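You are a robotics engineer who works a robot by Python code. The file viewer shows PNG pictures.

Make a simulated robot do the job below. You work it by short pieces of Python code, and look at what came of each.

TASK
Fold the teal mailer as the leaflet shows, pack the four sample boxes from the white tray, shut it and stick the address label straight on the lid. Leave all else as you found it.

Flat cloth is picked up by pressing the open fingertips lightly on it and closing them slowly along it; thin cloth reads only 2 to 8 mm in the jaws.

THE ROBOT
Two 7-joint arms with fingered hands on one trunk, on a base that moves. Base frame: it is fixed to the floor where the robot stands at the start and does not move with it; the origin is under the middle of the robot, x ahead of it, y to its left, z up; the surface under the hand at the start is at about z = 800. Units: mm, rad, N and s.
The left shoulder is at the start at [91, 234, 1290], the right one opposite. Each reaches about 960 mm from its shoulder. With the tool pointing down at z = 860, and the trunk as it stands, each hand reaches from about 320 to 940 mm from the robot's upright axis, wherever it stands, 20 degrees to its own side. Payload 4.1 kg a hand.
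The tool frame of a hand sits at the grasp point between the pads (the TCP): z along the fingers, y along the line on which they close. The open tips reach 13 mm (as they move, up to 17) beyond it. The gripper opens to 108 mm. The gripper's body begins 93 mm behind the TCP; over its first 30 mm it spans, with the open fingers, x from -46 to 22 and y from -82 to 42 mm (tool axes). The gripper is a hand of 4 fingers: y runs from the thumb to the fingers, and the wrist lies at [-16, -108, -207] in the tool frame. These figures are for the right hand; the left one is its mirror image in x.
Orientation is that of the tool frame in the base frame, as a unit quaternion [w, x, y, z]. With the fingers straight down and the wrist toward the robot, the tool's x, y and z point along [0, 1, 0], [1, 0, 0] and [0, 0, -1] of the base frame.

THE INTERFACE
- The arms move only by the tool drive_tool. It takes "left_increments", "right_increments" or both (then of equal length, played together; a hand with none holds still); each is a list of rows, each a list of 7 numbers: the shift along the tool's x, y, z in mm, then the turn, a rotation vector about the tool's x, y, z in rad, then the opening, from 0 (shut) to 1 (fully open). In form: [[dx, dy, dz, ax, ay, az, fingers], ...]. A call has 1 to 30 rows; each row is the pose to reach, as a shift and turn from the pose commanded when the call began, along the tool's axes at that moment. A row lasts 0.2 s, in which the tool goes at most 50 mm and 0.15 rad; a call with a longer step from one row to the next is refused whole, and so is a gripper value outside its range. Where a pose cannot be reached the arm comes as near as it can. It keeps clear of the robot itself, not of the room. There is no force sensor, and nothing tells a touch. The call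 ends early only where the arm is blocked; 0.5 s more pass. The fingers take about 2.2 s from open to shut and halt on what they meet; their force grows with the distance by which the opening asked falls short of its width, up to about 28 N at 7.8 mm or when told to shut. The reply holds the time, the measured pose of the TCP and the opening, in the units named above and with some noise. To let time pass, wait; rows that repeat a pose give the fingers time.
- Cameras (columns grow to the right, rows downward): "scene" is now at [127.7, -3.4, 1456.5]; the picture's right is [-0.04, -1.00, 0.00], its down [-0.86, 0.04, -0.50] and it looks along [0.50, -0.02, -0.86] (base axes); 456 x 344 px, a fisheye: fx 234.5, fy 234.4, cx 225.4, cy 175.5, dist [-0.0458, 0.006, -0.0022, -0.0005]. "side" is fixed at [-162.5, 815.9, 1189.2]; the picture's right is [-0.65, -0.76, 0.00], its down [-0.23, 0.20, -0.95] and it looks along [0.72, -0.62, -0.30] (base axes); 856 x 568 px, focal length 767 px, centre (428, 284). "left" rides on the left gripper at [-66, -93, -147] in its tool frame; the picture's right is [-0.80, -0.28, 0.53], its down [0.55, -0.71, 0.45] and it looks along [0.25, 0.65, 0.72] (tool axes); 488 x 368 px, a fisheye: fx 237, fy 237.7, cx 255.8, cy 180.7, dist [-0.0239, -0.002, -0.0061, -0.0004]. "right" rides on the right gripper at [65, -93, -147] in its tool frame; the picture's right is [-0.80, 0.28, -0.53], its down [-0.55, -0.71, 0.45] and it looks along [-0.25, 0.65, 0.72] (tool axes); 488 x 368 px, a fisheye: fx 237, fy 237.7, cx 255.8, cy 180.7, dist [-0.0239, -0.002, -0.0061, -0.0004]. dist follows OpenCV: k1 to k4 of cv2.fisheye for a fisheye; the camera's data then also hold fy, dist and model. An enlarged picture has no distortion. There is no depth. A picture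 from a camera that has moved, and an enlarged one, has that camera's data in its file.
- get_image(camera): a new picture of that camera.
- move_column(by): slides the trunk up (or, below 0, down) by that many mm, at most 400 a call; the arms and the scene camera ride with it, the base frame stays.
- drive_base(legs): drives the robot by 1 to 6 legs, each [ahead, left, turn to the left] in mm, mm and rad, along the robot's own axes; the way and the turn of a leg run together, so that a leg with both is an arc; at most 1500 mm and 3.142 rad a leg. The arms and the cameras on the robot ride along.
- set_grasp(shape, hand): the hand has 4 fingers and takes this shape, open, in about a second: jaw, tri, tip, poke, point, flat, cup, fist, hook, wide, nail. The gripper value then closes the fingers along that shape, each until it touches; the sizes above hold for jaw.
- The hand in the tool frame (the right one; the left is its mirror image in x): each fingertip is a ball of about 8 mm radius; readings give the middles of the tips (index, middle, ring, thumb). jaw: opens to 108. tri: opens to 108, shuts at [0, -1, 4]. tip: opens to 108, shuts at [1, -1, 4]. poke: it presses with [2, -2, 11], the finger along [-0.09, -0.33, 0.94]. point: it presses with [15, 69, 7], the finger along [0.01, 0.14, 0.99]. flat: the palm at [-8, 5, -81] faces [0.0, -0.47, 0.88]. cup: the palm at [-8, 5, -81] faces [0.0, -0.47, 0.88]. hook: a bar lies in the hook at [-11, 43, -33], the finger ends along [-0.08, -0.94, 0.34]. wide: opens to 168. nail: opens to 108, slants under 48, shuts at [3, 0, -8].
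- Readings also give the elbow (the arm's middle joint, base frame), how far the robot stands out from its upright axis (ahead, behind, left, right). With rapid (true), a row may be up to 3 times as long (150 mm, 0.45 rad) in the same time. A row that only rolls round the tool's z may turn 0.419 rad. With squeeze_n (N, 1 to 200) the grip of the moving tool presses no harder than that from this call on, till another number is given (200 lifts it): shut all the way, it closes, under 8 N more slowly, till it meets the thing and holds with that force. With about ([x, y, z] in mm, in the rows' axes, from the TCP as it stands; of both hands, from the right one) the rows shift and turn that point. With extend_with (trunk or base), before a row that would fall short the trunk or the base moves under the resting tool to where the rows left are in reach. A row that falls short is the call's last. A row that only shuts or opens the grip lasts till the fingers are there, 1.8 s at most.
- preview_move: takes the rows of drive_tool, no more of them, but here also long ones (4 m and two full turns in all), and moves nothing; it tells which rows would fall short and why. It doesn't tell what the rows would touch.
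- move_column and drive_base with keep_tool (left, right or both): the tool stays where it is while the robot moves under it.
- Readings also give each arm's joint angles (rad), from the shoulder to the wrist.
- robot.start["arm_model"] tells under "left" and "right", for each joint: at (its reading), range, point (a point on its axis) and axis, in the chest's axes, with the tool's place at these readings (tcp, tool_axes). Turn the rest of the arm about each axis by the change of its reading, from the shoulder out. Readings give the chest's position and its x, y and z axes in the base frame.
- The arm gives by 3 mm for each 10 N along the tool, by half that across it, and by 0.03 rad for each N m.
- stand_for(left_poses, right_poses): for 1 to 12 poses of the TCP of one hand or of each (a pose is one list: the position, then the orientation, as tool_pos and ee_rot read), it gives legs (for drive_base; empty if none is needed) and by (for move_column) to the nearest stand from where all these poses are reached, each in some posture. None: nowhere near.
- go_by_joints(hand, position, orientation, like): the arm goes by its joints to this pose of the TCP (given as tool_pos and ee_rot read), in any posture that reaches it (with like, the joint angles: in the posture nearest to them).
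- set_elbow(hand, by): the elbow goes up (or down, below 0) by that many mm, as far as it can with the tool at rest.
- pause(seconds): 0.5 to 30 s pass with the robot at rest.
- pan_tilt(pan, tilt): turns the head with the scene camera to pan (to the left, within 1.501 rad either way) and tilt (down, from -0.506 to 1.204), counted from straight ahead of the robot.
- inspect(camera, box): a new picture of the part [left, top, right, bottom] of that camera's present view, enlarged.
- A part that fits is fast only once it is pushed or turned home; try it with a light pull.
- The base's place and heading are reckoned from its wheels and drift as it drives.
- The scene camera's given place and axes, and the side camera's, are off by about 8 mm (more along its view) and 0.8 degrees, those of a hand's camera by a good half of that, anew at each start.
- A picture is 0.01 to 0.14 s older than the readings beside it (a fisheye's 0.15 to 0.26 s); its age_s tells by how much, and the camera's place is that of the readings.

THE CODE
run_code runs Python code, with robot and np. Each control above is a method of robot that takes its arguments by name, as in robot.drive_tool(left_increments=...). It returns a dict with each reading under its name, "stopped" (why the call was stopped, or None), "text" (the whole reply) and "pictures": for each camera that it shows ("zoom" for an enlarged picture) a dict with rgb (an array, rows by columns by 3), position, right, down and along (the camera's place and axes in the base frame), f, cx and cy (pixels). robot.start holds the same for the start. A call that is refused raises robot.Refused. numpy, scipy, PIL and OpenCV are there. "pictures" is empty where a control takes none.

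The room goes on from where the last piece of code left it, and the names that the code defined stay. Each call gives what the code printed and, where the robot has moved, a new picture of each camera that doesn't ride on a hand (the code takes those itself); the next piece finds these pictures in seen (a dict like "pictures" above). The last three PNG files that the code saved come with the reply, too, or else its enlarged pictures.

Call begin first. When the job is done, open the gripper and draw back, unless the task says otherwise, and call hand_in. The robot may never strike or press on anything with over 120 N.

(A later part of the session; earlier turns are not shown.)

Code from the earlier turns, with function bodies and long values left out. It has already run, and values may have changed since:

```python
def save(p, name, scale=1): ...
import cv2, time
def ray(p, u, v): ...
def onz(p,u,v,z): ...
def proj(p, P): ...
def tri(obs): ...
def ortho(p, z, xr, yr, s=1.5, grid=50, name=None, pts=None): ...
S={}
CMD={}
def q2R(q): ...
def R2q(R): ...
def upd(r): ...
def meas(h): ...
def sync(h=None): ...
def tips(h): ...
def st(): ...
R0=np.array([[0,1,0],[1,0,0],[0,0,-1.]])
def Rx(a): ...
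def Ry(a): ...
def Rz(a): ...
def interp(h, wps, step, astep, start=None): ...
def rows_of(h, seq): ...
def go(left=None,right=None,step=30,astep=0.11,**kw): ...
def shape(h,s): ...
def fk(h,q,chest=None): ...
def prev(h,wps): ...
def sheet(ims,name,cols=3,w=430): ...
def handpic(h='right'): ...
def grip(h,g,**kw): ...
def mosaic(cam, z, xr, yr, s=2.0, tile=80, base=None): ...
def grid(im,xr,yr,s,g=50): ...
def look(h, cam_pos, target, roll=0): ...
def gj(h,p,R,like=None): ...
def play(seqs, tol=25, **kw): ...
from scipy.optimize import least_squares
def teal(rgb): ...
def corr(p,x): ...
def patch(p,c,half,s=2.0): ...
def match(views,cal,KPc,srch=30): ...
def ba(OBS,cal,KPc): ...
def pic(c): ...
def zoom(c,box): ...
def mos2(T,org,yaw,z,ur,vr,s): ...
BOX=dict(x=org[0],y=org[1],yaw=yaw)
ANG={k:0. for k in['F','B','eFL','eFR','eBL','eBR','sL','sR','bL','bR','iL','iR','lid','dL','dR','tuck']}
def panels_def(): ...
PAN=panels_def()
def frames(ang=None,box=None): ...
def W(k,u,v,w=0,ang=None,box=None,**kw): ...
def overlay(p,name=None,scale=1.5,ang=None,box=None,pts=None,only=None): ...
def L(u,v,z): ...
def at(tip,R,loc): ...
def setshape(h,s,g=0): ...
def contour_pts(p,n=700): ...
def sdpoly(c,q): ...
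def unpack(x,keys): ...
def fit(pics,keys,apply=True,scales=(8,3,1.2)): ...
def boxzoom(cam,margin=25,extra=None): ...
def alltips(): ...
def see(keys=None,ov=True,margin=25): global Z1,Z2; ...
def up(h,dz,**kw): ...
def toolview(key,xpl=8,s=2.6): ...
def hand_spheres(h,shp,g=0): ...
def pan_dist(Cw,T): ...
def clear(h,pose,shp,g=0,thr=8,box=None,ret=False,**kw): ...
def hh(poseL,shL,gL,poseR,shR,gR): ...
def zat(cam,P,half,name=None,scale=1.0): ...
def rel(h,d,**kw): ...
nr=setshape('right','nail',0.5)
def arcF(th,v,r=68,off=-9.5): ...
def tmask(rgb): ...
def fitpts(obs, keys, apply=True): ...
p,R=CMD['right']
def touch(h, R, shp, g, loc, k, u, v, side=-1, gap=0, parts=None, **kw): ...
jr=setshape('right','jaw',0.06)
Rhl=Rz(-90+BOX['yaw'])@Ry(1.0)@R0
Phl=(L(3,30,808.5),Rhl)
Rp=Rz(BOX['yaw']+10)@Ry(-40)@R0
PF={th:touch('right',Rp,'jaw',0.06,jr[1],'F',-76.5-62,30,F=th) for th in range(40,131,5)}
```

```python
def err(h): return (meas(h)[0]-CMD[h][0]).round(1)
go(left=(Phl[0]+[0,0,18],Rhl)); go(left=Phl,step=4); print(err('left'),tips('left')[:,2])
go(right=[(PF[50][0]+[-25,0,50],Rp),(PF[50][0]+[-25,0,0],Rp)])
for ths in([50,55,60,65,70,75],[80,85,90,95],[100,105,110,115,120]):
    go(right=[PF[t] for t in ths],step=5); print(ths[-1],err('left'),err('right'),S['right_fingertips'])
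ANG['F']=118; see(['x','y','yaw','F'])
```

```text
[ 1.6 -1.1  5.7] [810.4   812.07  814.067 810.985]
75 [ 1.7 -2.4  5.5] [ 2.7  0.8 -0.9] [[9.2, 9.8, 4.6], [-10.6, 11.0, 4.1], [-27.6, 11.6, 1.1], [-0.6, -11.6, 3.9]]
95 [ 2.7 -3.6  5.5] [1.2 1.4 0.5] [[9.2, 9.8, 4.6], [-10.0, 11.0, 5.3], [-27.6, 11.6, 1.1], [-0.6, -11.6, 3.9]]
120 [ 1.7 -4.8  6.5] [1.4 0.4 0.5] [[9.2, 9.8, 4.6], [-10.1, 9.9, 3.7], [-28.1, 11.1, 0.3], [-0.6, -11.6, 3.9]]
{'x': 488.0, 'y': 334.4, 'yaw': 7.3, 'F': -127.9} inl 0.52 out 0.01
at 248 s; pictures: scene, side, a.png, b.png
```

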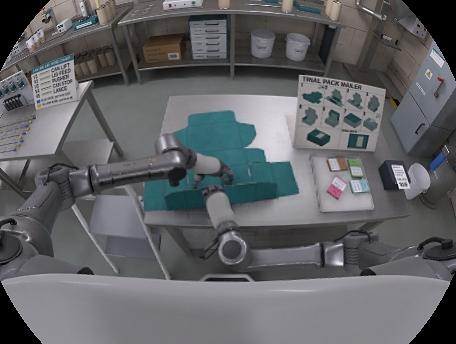

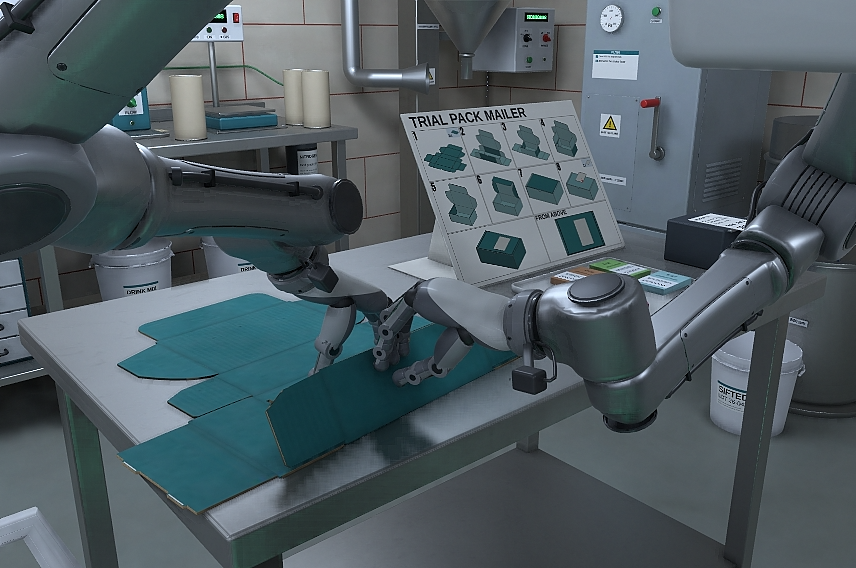

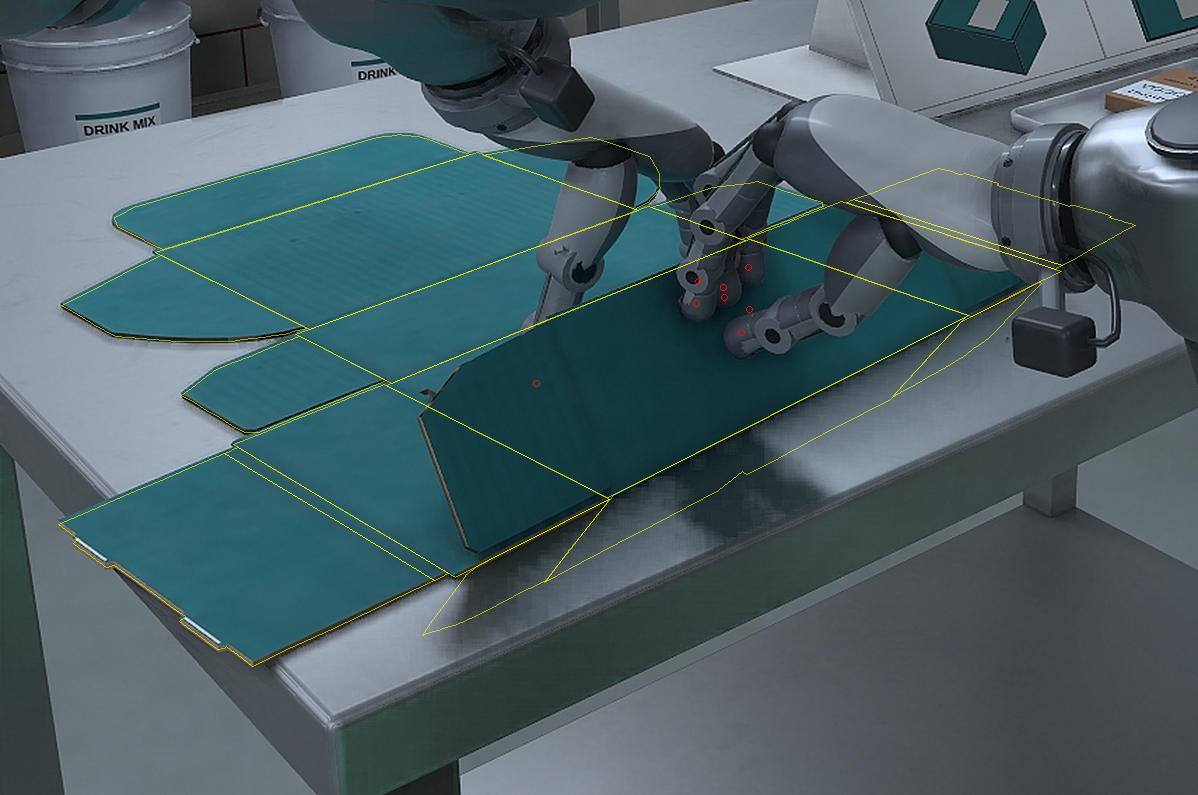

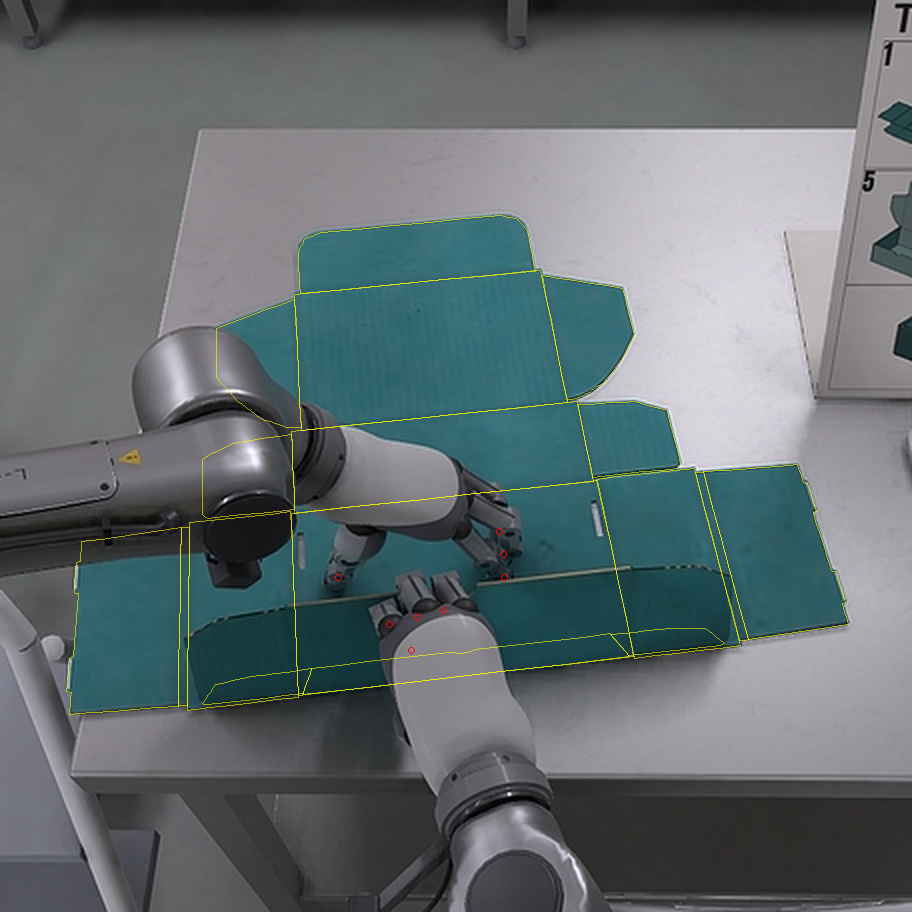

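```python
ANG['F']=118
fitpts([(Z1,1.4,420,416,'eFL',-137,190),(Z2,2,631,568,'F',-154.5,-118),(Z2,2,297,604,'F',-154.5,118)],['F'])
go(right=[PF[t] for t in(110,100,90,80)]+[(PF[80][0]+[-20,-10,10],Rp),(PF[80][0]+[-20,-120,30],Rp)],step=10); upd(robot.pause(seconds=2))
ANG['F']=92; see()
```

```text
{'F': 118.0} res 7.8
at 255 s; pictures: scene, side, a.png, b.png
```

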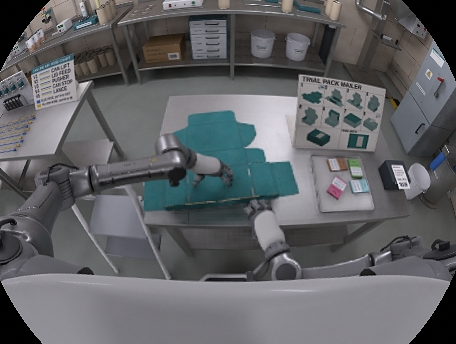

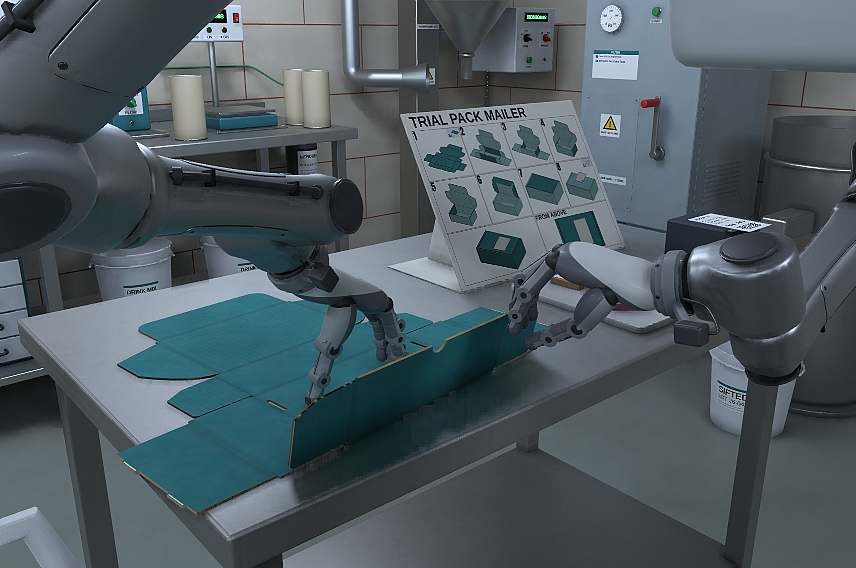

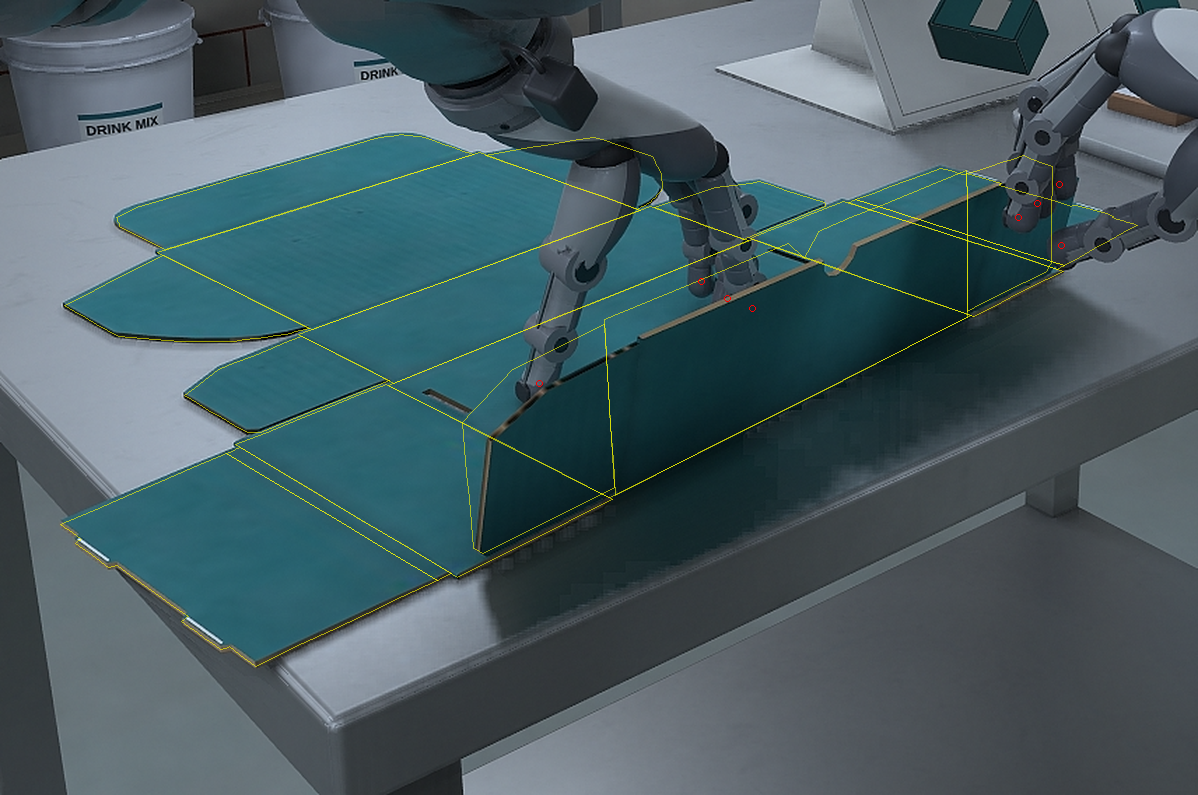

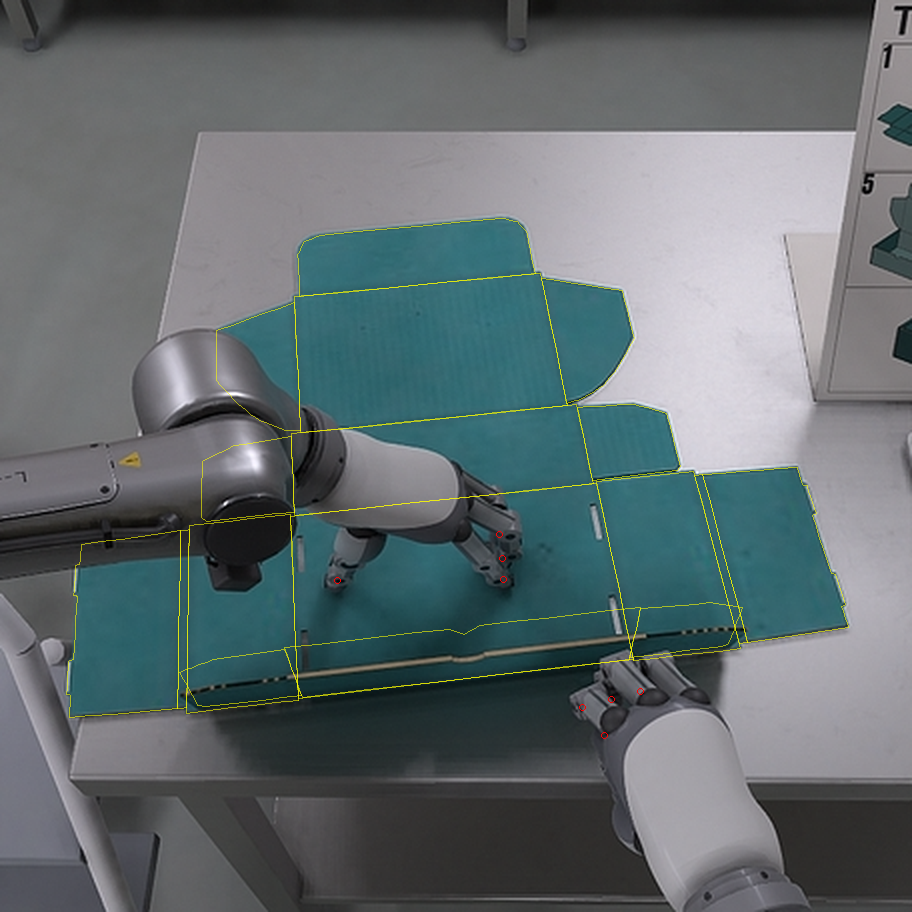

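```python
fitpts([(Z1,1.4,490,436,'eFL',-137,190),(Z1,1.4,640,337,'F',-154.5,118),(Z2,2,645,636,'F',-154.5,-118),(Z2,2,293,677,'F',-154.5,118)],['F'])
up('left',14); Phl=(L(14,30,808.5),Rhl); go(left=(Phl[0]+[0,0,14],Rhl)); go(left=Phl,step=4)
PF={th:touch('right',Rp,'jaw',0.06,jr[1],'F',-76.5-62,30,F=th) for th in range(70,146,5)}
print(hh(Phl,'jaw',1,PF[135],'jaw',.06),clear('left',Phl,'jaw',1,F=138).get('F'))
go(right=(PF[70][0]+[-10,0,0],Rp))
go(right=[PF[t] for t in range(70,136,5)],step=6); print(err('left'),err('right'),S['right_fingertips'])
ANG['F']=133; overlay(boxzoom('side'),'c.png',1.4)
upd(robot.pause(seconds=1))
go(right=[PF[t] for t in(125,115,105,95,80)]+[(PF[80][0]+[-20,-10,10],Rp),(PF[80][0]+[-20,-120,30],Rp)],step=10); upd(robot.pause(seconds=2))
ANG['F']=90; see(['x','y','yaw'])
```

```text
{'F': 77.1} res 4.7
(29, 'palm', 'm1') None
[ 1.1 -1.5  6.7] [0.5 0.4 0.2] [[7.3, 11.3, 4.1], [-10.0, 9.7, 2.4], [-28.1, 11.1, 0.3], [-0.6, -11.6, 3.9]]
{'x': 488.7, 'y': 335.2, 'yaw': 6.5} inl 0.45 out 0.07
at 273 s; pictures: scene, side, c.png, a.png, b.png
```

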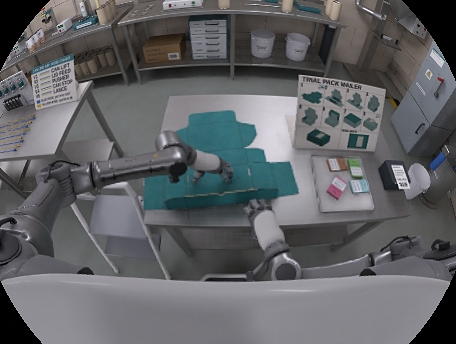

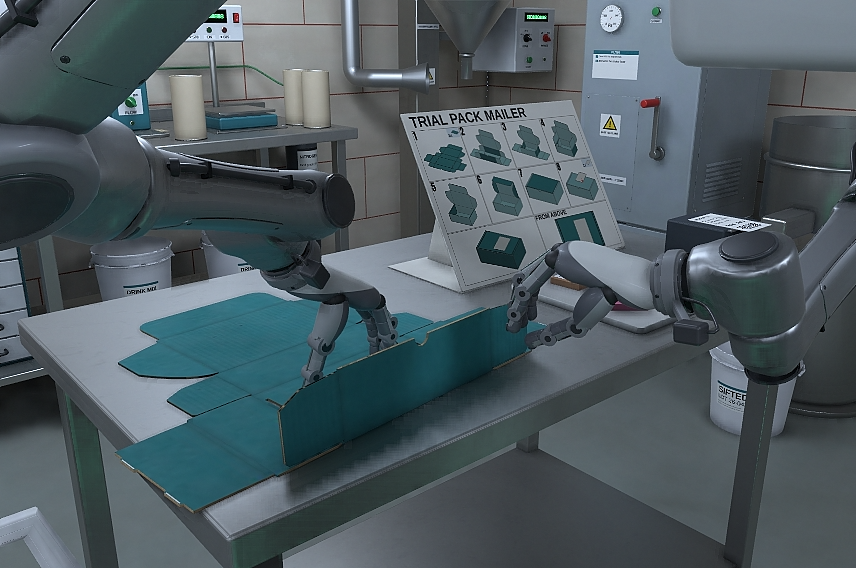

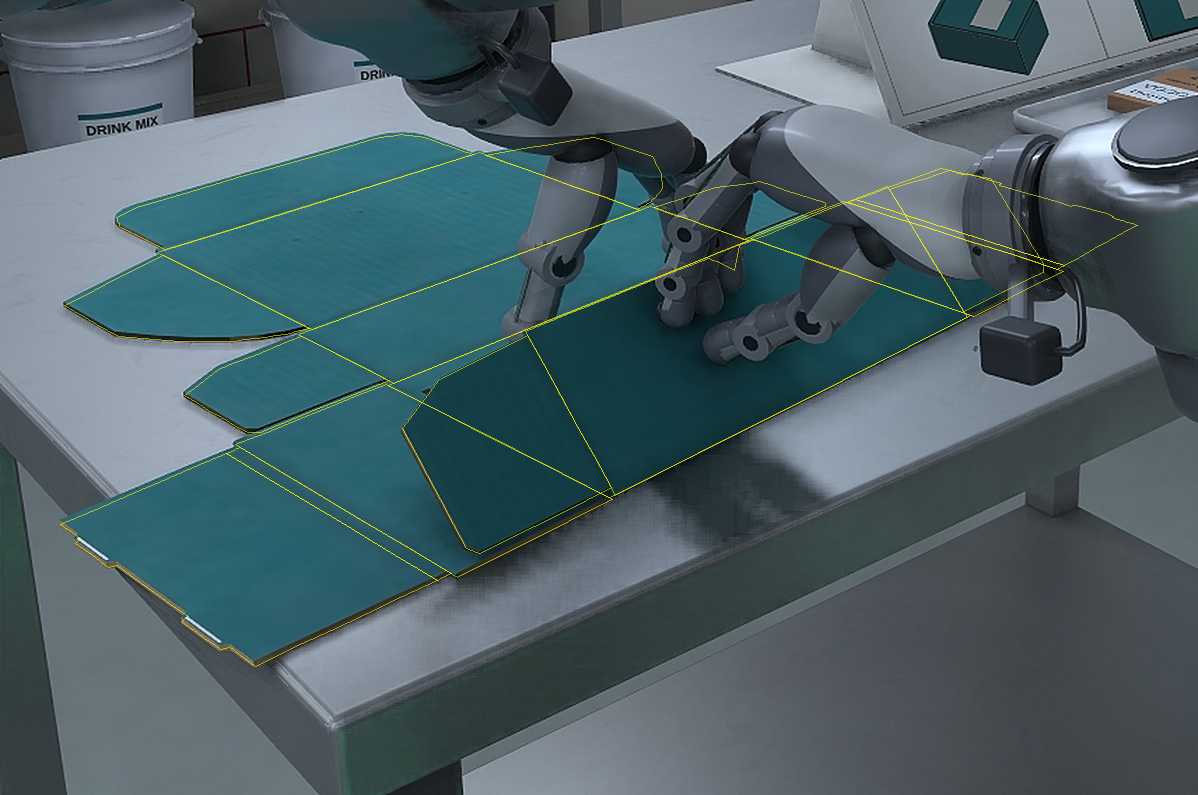

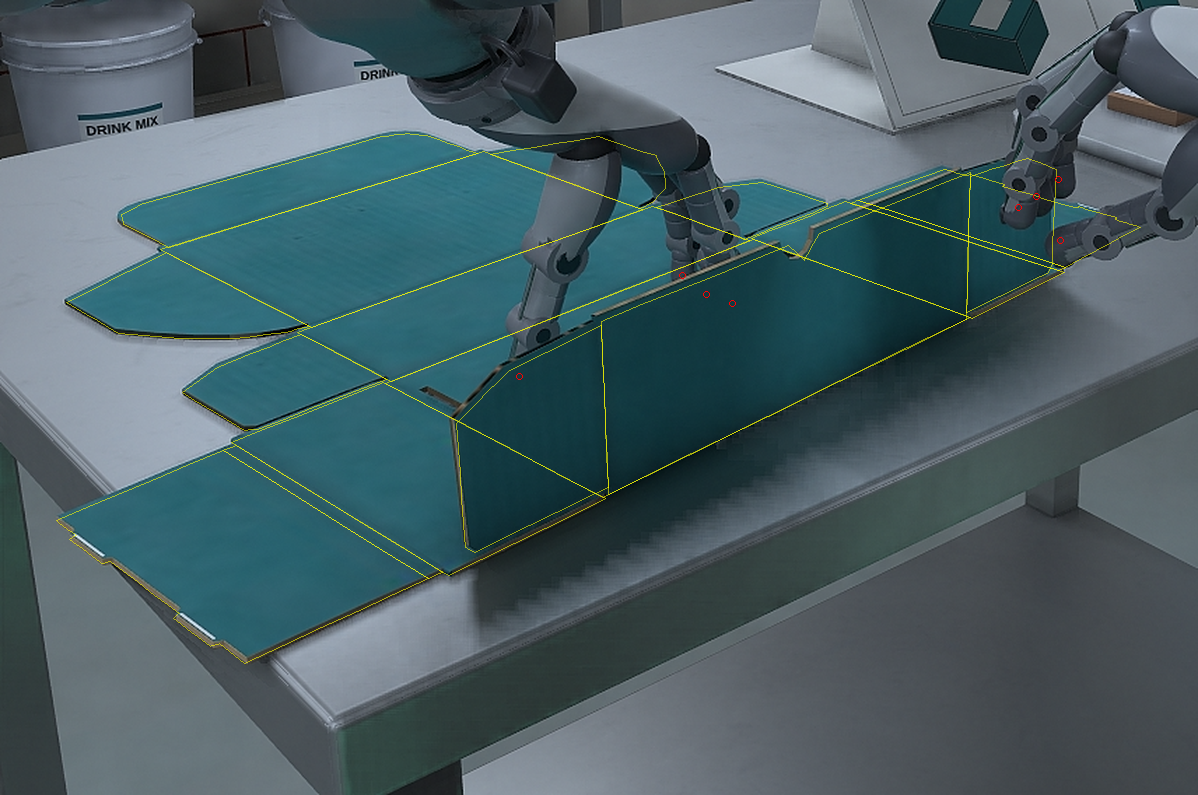

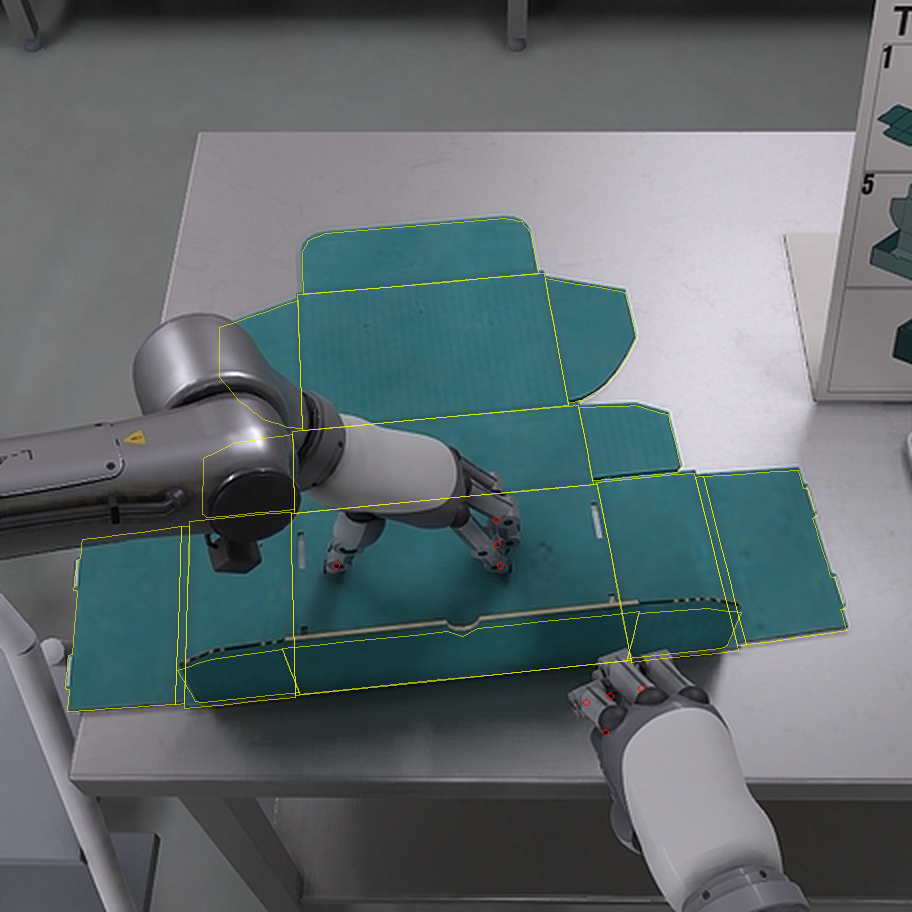

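```python
ANG['F']=93
go(left=[(CMD['left'][0]+[0,0,110],None),((560,680,960),Rz(-30)@R0)])
Rg=Rz(BOX['yaw'])@R0
go(right=[(CMD['right'][0]+[0,0,50],None),(L(-74,-35,915),Rg,0.4)])
see(['x','y','yaw'])
Rg=Rz(BOX['yaw'])@R0
go(right=[(L(-74,-35,915),Rg,0.4),(L(-74,-35,848),Rg,0.4)],step=15)
grip('right',0,squeeze_n=15); upd(robot.pause(seconds=0.5)); st(); print(S['right_fingertips'])
BOX.update(x=480,y=400,yaw=18)
go(right=(L(-74,-35,849),Rz(18)@R0),step=8,astep=0.03); st()
see(['x','y','yaw'])
```

```text
{'x': 489.5, 'y': 334.3, 'yaw': 6.7} inl 0.6 out 0.07
left jaw p [561.  680.7 956.6] err [ 1.   0.7 -3.4] rot err [-0.001 -0.003 -0.003] gap 105.1 q [ 0.46  1.27 -0.87  1.95  0.95 -0.66  0.36] elb [ 174.  894. 1256.]
right jaw p [422.8 290.5 846.5] err [ 2.7 -0.5 -1.5] rot err [ 0.     0.    -0.007] gap 0.2 q [ 0.43  0.46 -1.34  1.97 -0.13 -1.46  1.4 ] elb [ 216.  -61. 1040.]
t 282.9 stopped None
[[9.3, 4.3, 4.7], [-9.2, 5.5, 3.3], [-27.7, 4.4, 0.3], [0.9, -9.0, 2.8]]
left jaw p [560.9 680.6 956.7] err [ 0.9  0.6 -3.3] rot err [-0.001 -0.003 -0.003] gap 105.1 q [ 0.46  1.27 -0.87  1.95  0.95 -0.66  0.36] elb [ 173.  897. 1259.]
right jaw p [423. 345. 848.] err [ 2.6  1.2 -1. ] rot err [-0.     0.003 -0.009] gap 0.2 q [ 0.51  0.39 -1.39  1.91 -0.06 -1.37  1.3 ] elb [ 243.  -31. 1044.]
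t 284.9 stopped None
{'x': 487.2, 'y': 395.2, 'yaw': 11.9} inl 0.55 out 0.07
at 285 s; pictures: scene, side, a.png, b.png
```

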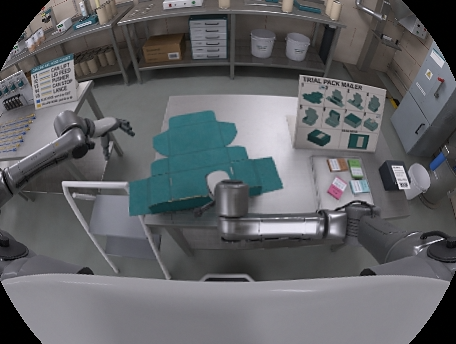

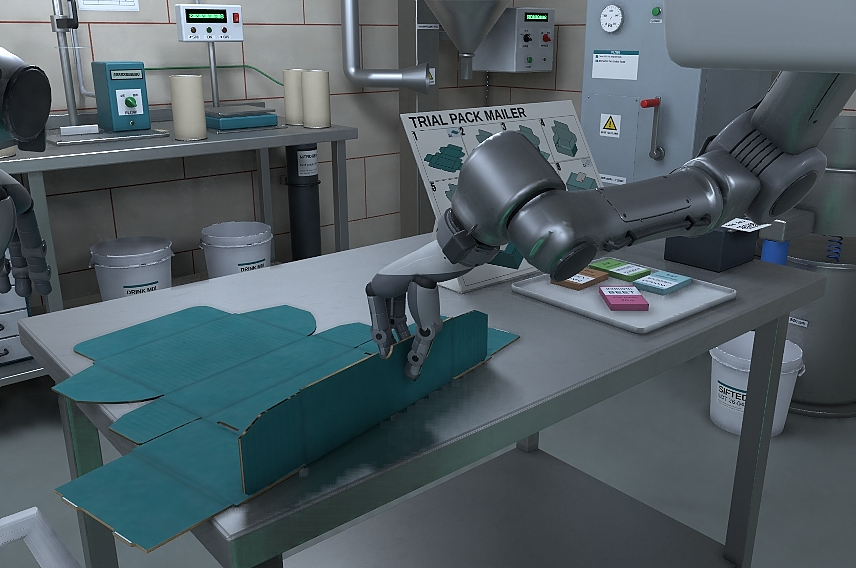

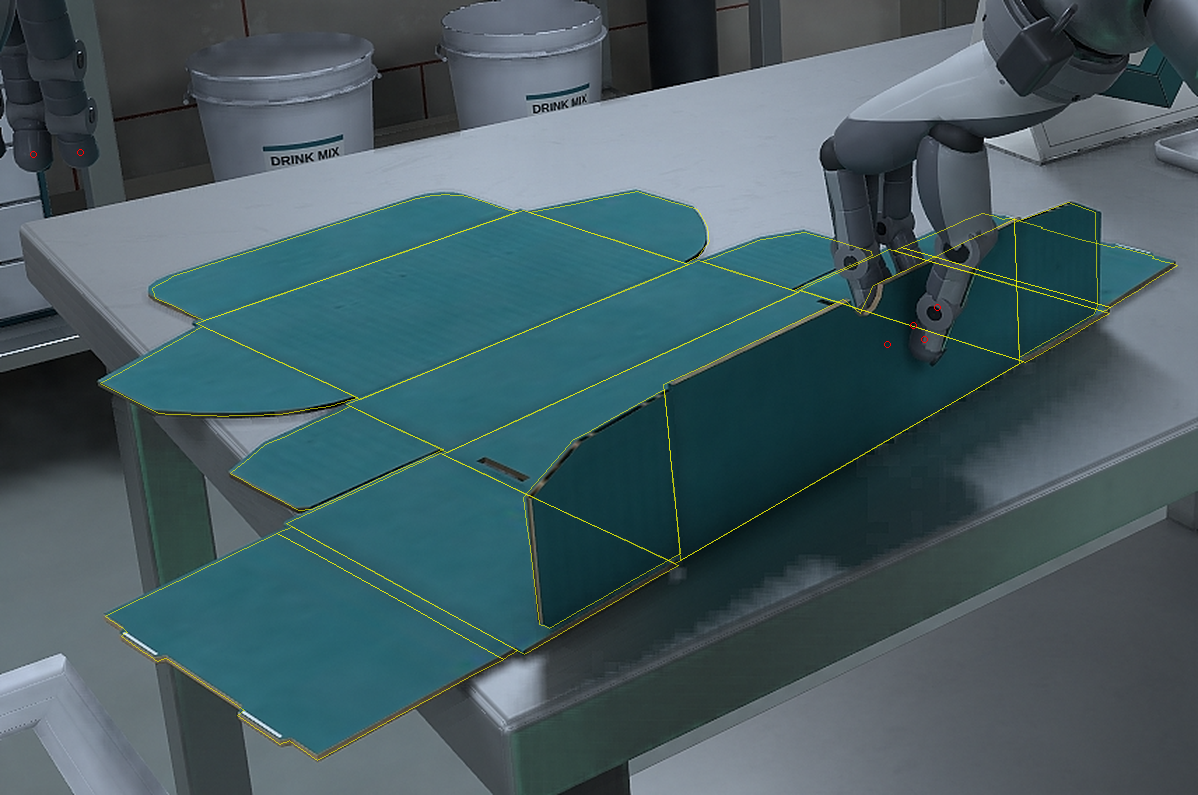

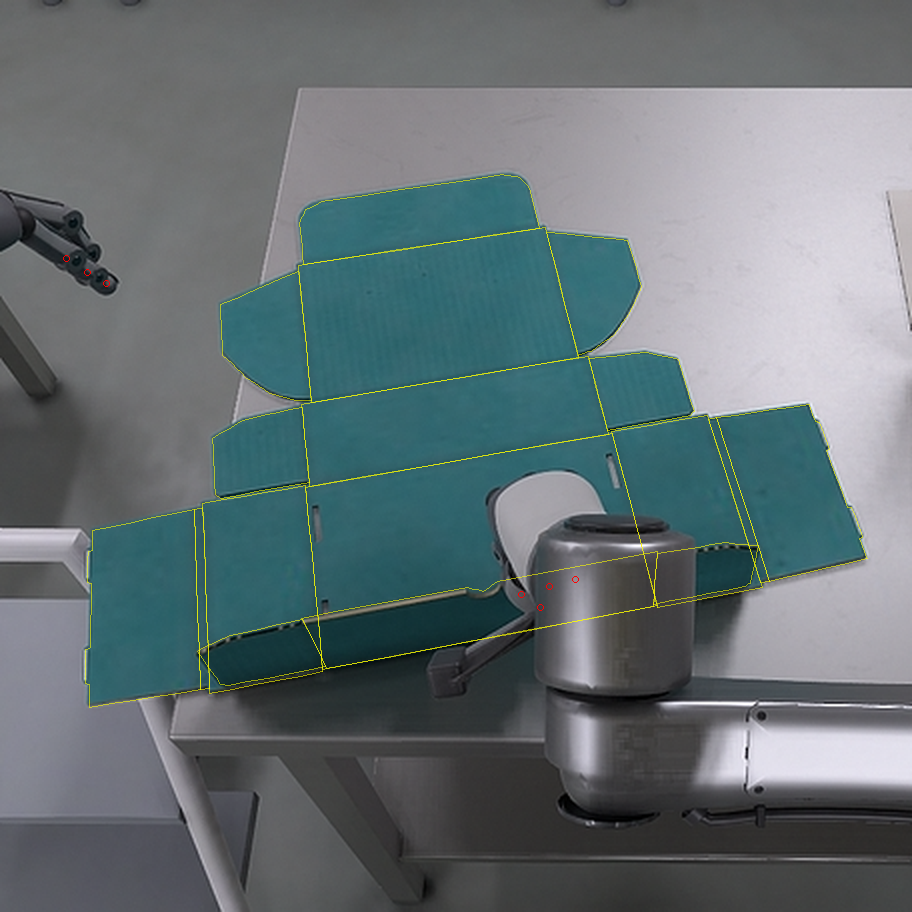

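```python
p,R=CMD['right']; go(right=(p+[-3,7,0],Rz(6)@R),step=4,astep=0.03)
go(right=(CMD['right'][0],Rz(-4)@CMD['right'][1]),astep=0.03)
grip('right',0.5,squeeze_n=200); upd(robot.pause(seconds=0.5)); up('right',70,step=15)
BOX.update(yaw=17); see(['x','y','yaw'])
print(W('dL',219,178.5),W('dL',274,178.5))
shape('left','jaw'); grip('left',0.8); upd(robot.pause(seconds=0.5)); jl=np.array(S['left_fingertips']); print(jl)
def Rf(phi,al=92): return Rz(BOX['yaw'])@Ry(-phi)@Rz(90)@Ry(al)@R0
def touchm(h,R,shp,g,loc,k,u,v,ks,side=-1,gap=0,**kw):
    a=dict(ANG); a.update(kw); T=frames(a); n=T[k][:3,2]*side; P0=(T[k]@np.array([u,v,0,1.]))[:3]-R@np.array(loc,float)
    C,r,nm=hand_spheres(h,shp,g); m=np.array([x[0] in 'imr' for x in nm]); C,r=C[m],r[m]
    for d in np.arange(60,-20,-0.5):
        e=99
        for kk in ks:
            l=(C@R.T+P0+n*d-T[kk][:3,3])@T[kk][:3,:3]; s=np.maximum(sdpoly(l[:,:2],np.array(PAN[kk][3],float)),0)
            e=min(e,(np.hypot(s,l[:,2])-1.5-r).min())
        if e<=gap: break
    return (P0+n*d,R)
Rhr=Rz(BOX['yaw'])@Ry(2)@R0
Phr=(L(-48,60,808.5),Rhr)
PB={}
for th in range(0,131,5):
    v=np.interp(th,[0,10,25],[160,150,105]); PB[th]=touchm('left',Rf(th*0.55),'jaw',0.8,jl[1],'lid',243,v,['lid','dL'],B=th)
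for th in(0,10,20,40,70,95,110,130): print(th,PB[th][0].round(0),clear('left',PB[th],'jaw',0.8,B=th,thr=5),clear('right',Phr,'jaw',0.55,B=th,thr=5).keys(),hh(PB[th],'jaw',.8,Phr,'jaw',.55))
print(clear('right',Phr,'jaw',0.55,thr=5))
```

```text
{'x': 476.8, 'y': 406.3, 'yaw': 17.8} inl 0.59 out 0.06
[630.793 643.18  800.8  ] [683.163 659.982 800.8  ]
[[ -8.2  50.7   4.2]
 [  9.5  50.3   3.4]
 [ 27.3  52.7   0.1]
 [  6.2 -50.8   4. ]]
0 [667. 641. 839.] {'dL': {'i1': 0, 'rtip': 3, 'i2': 1, 'itip': 2, 'mtip': 3, 'm2': 5, 'r2': 4}} dict_keys(['base', 'F', 'table']) (233, 'rtip', 'm1')
10 [665. 630. 869.] {'dL': {'i1': 0, 'rtip': 2, 'i2': 2, 'itip': 4, 'mtip': 2, 'm2': 5, 'r1': 3, 'r2': 2}} dict_keys(['base', 'F', 'table']) (224, 'rtip', 'm1')
20 [666. 598. 892.] {'dL': {'r0': 0, 'i0': 1}} dict_keys(['base', 'F', 'table']) (208, 'rtip', 'm1')
40 [646. 576. 935.] {'dL': {'r0': 0}} dict_keys(['base', 'F', 'table']) (192, 'rtip', 'm1')
70 [577. 554. 991.] {'dL': {'r0': 0}} dict_keys(['base', 'F', 'table']) (156, 'rtip', 'i0')
95 [ 502.  530. 1008.] {'dL': {'r0': 0}} dict_keys(['base', 'F', 'table']) (104, 'ttip', 'wrist')
110 [ 455.  515. 1002.] {'dL': {'r0': 0}} dict_keys(['base', 'F', 'table']) (56, 'ttip', 'wrist')
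130 [396. 496. 975.] {'dL': {'r0': 0}} dict_keys(['base', 'F', 'lid', 'tuck', 'table']) (9, 'ttip', 'wrist')
{'base': {'rtip': -4, 'i2': -4, 'itip': -7, 'mtip': -7, 'm2': -4, 'ttip': 1, 'r2': -1}, 'F': {'t1': 5, 'ttip': 0, 't2': 1, 't0': -1}, 'table': {'rtip': -1, 'i2': -1, 'itip': -5, 'mtip': -5, 'm2': -1, 'ttip': -1, 't2': 4, 'r2': 2}}
at 295 s; pictures: scene, side, a.png, b.png
```

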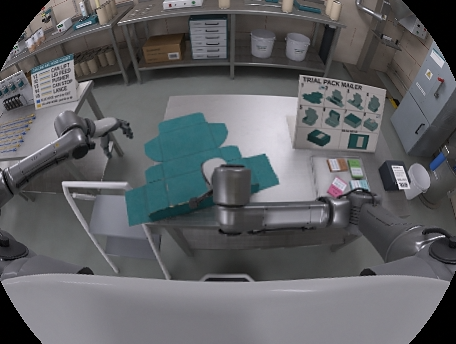

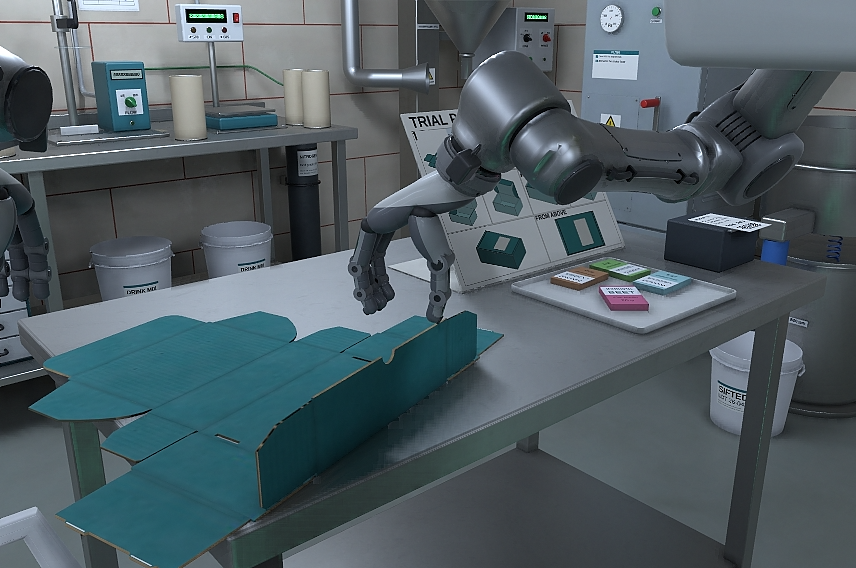

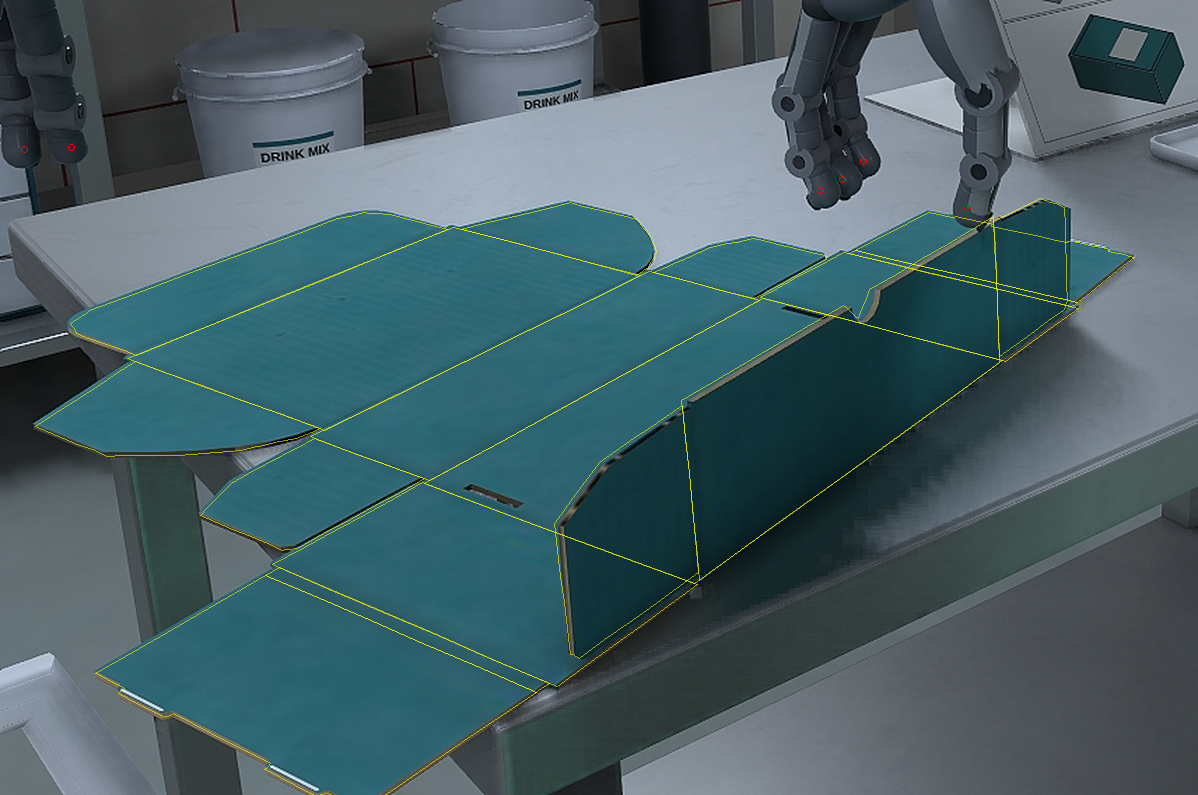

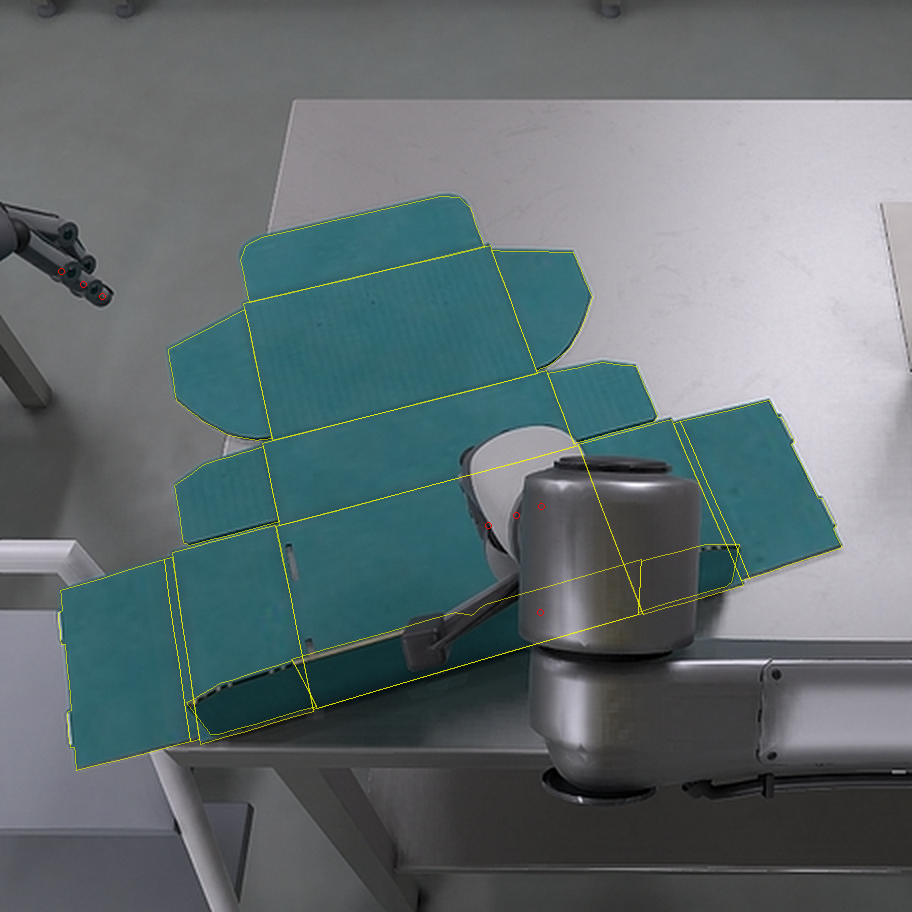

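```python
ANG['F']=91
PB={}
for th in range(0,131,5):
    v=np.interp(th,[0,10,25],[160,150,98]); PB[th]=touchm('left',Rf(th*0.6,102),'jaw',0.8,jl[1],'lid',240,v,['lid','dL'],B=th)
Phr=(L(-34,60,808.5),Rhr)
for th in(0,10,20,40,70,95,110): print(th,PB[th][0].round(0),clear('left',PB[th],'jaw',0.8,B=th,thr=5),hh(PB[th],'jaw',.8,Phr,'jaw',.85))
print(clear('right',Phr,'jaw',0.85,thr=5,B=100))
go(right=[(Phr[0]+[0,0,110],Rhr,0.85),(Phr[0]+[0,0,15],Rhr,0.85)],step=20); go(right=Phr,step=4); print(err('right'),tips('right'))
vdir=Rz(BOX['yaw'])@np.array([0,1.,0])
P0=PB[0]; A0=(P0[0]+vdir*45+[0,0,-6],P0[1])
prev('left',[((600,690,960),Rz(40)@Ry(40)@R0),(A0[0]+[0,0,90],A0[1]),A0]+[PB[t] for t in(0,20,50,95)])
```

```text
0 [661. 648. 840.] {'dL': {'i1': 1, 'rtip': 1, 'i2': 0, 'itip': 0, 'mtip': 0, 'm2': 3, 'r2': 2}} (208, 'rtip', 'itip')
10 [659. 637. 870.] {'dL': {'i1': 2, 'rtip': 0, 'i2': 1, 'itip': 1, 'mtip': 0, 'm2': 3, 'r2': 1}} (202, 'rtip', 'm1')
20 [659. 600. 896.] {'lid': {'rtip': 3, 'itip': 4, 'mtip': 2}, 'dL': {'i1': 5, 'rtip': 0, 'i2': 4, 'itip': 4, 'mtip': 1, 'r0': 1, 'm2': 4, 'r2': 1, 'i0': 3}} (182, 'rtip', 'm1')
40 [635. 574. 941.] {'lid': {'rtip': 4}, 'dL': {'r0': 0, 'palm': 4}} (162, 'rtip', 'm1')
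70 [563. 551. 990.] {'lid': {'rtip': 4}, 'dL': {'r0': 0, 'palm': 4}} (131, 'rtip', 'm0')
95 [ 491.  528. 1000.] {'lid': {'rtip': 5}, 'dL': {'r0': 0, 'palm': 4}} (83, 'ttip', 'wrist')
110 [447. 514. 992.] {'lid': {'rtip': 5}, 'dL': {'r0': 0, 'palm': 5}} (42, 'ttip', 'wrist')
{'base': {'rtip': -4, 'i2': -4, 'itip': -8, 'mtip': -8, 'm2': -4, 'ttip': 3, 'r2': 0}, 'F': {'t1': -11, 'ttip': 1, 't2': -2, 't0': -12}, 'table': {'rtip': -2, 'i2': -2, 'itip': -5, 'mtip': -5, 'm2': -1, 'ttip': 0, 'r2': 2}}
[3.4 2.2 6.4] [[479.078 480.145 810.205]
 [483.44  462.021 811.268]
 [489.114 445.783 814.009]
 [380.201 433.983 812.572]]
left hand would fall short: row 3, 4 (row 3: the arm is stretched; short by 78.0 mm and 0.0 rad; another posture of the arm reaches the last pose; with extend_with the robot looks for a place from which the rows are in reach)
left fingertips at the last pose, as now bent (base frame): [[539.0, 528.0, 980.0], [529.0, 525.0, 965.0], [520.0, 526.0, 949.0], [445.0, 521.0, 1022.0]]
at 299 s; pictures: scene, side
```

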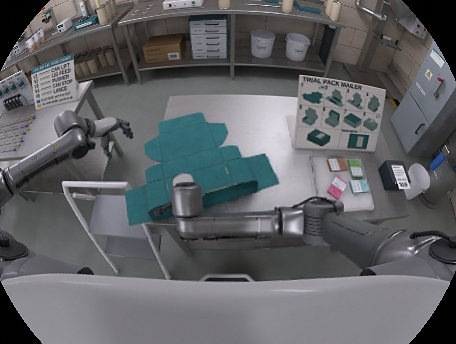

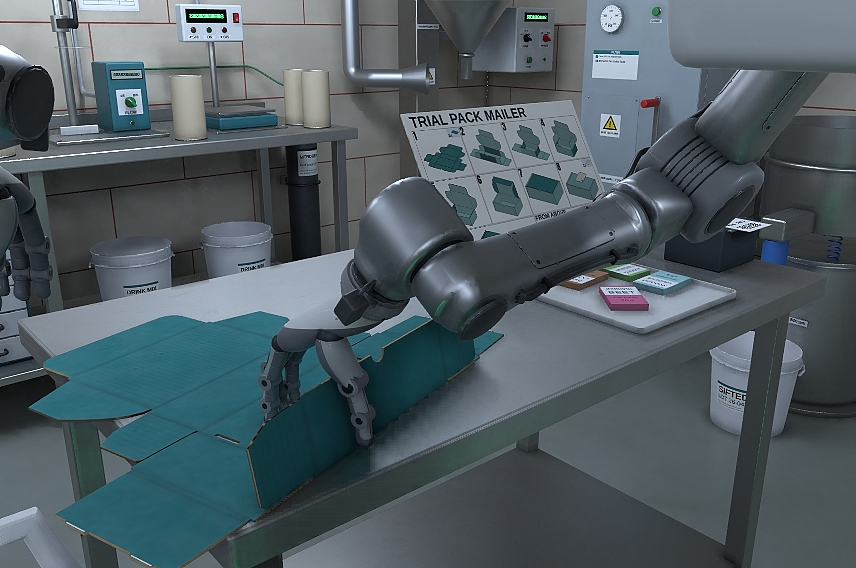

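```python
up('right',18)
r=upd(robot.move_column(by=-190,keep_tool='both')); print(r['stopped']); sync(); st()
go(right=Phr,step=4); print(err('right'))
prev('left',[((600,690,960),Rz(40)@Ry(40)@R0),(A0[0]+[0,0,90],A0[1]),A0]+[PB[t] for t in(0,20,50,95)])
go(left=[((600,690,960),Rz(40)@Ry(40)@R0),(A0[0]+[0,0,90],A0[1])]); st()
def arm_clear(h):
    _,_,J=fk(h,S[h+'_joint angles']); e,w=J[3][0],J[5][0]; P=np.linspace(e,w,12)
    return (np.sqrt((P[:,0]-500)**2+np.maximum(709-P[:,1],0)**2+(P[:,2]-781)**2)-14).min().round(0), e.round(0), w.round(0)
print(arm_clear('left'))
```

```text
None
left jaw p [560.9 678.  958.9] err [0. 0. 0.] rot err [0. 0. 0.] gap 86.7 q [ 0.7   1.52 -0.74  2.14  1.34 -0.87  0.35] elb [ 173.  913. 1183.]
right jaw p [428.2 452.6 827.2] err [0. 0. 0.] rot err [0. 0. 0.] gap 91.6 q [ 0.77  0.09 -1.23  2.    0.19 -1.83  1.26] elb [319.  99. 898.]
t 303.4 stopped None
[0.3 1.6 5.9]
every row is in reach
left fingertips at the last pose, as now bent (base frame): [[538.0, 529.0, 980.0], [529.0, 526.0, 965.0], [520.0, 527.0, 948.0], [445.0, 522.0, 1022.0]]
left jaw p [646.2 691.  923. ] err [-1.3  0.1 -1.3] rot err [-0.002  0.003  0.005] gap 86.7 q [ 0.6   1.16 -0.52  1.28  2.37 -1.19  1.74] elb [ 226.  870. 1056.]
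right jaw p [426.9 454.8 815.8] err [0.8 1.7 7.3] rot err [ 0.005 -0.037 -0.007] gap 91.6 q [ 0.85  0.15 -1.33  2.01  0.22 -1.78  1.4 ] elb [343.  82. 917.]
t 311.9 stopped None
(np.float64(202.0), array([ 224.,  873., 1060.]), array([558., 899., 989.]))
at 312 s; pictures: scene, side
```

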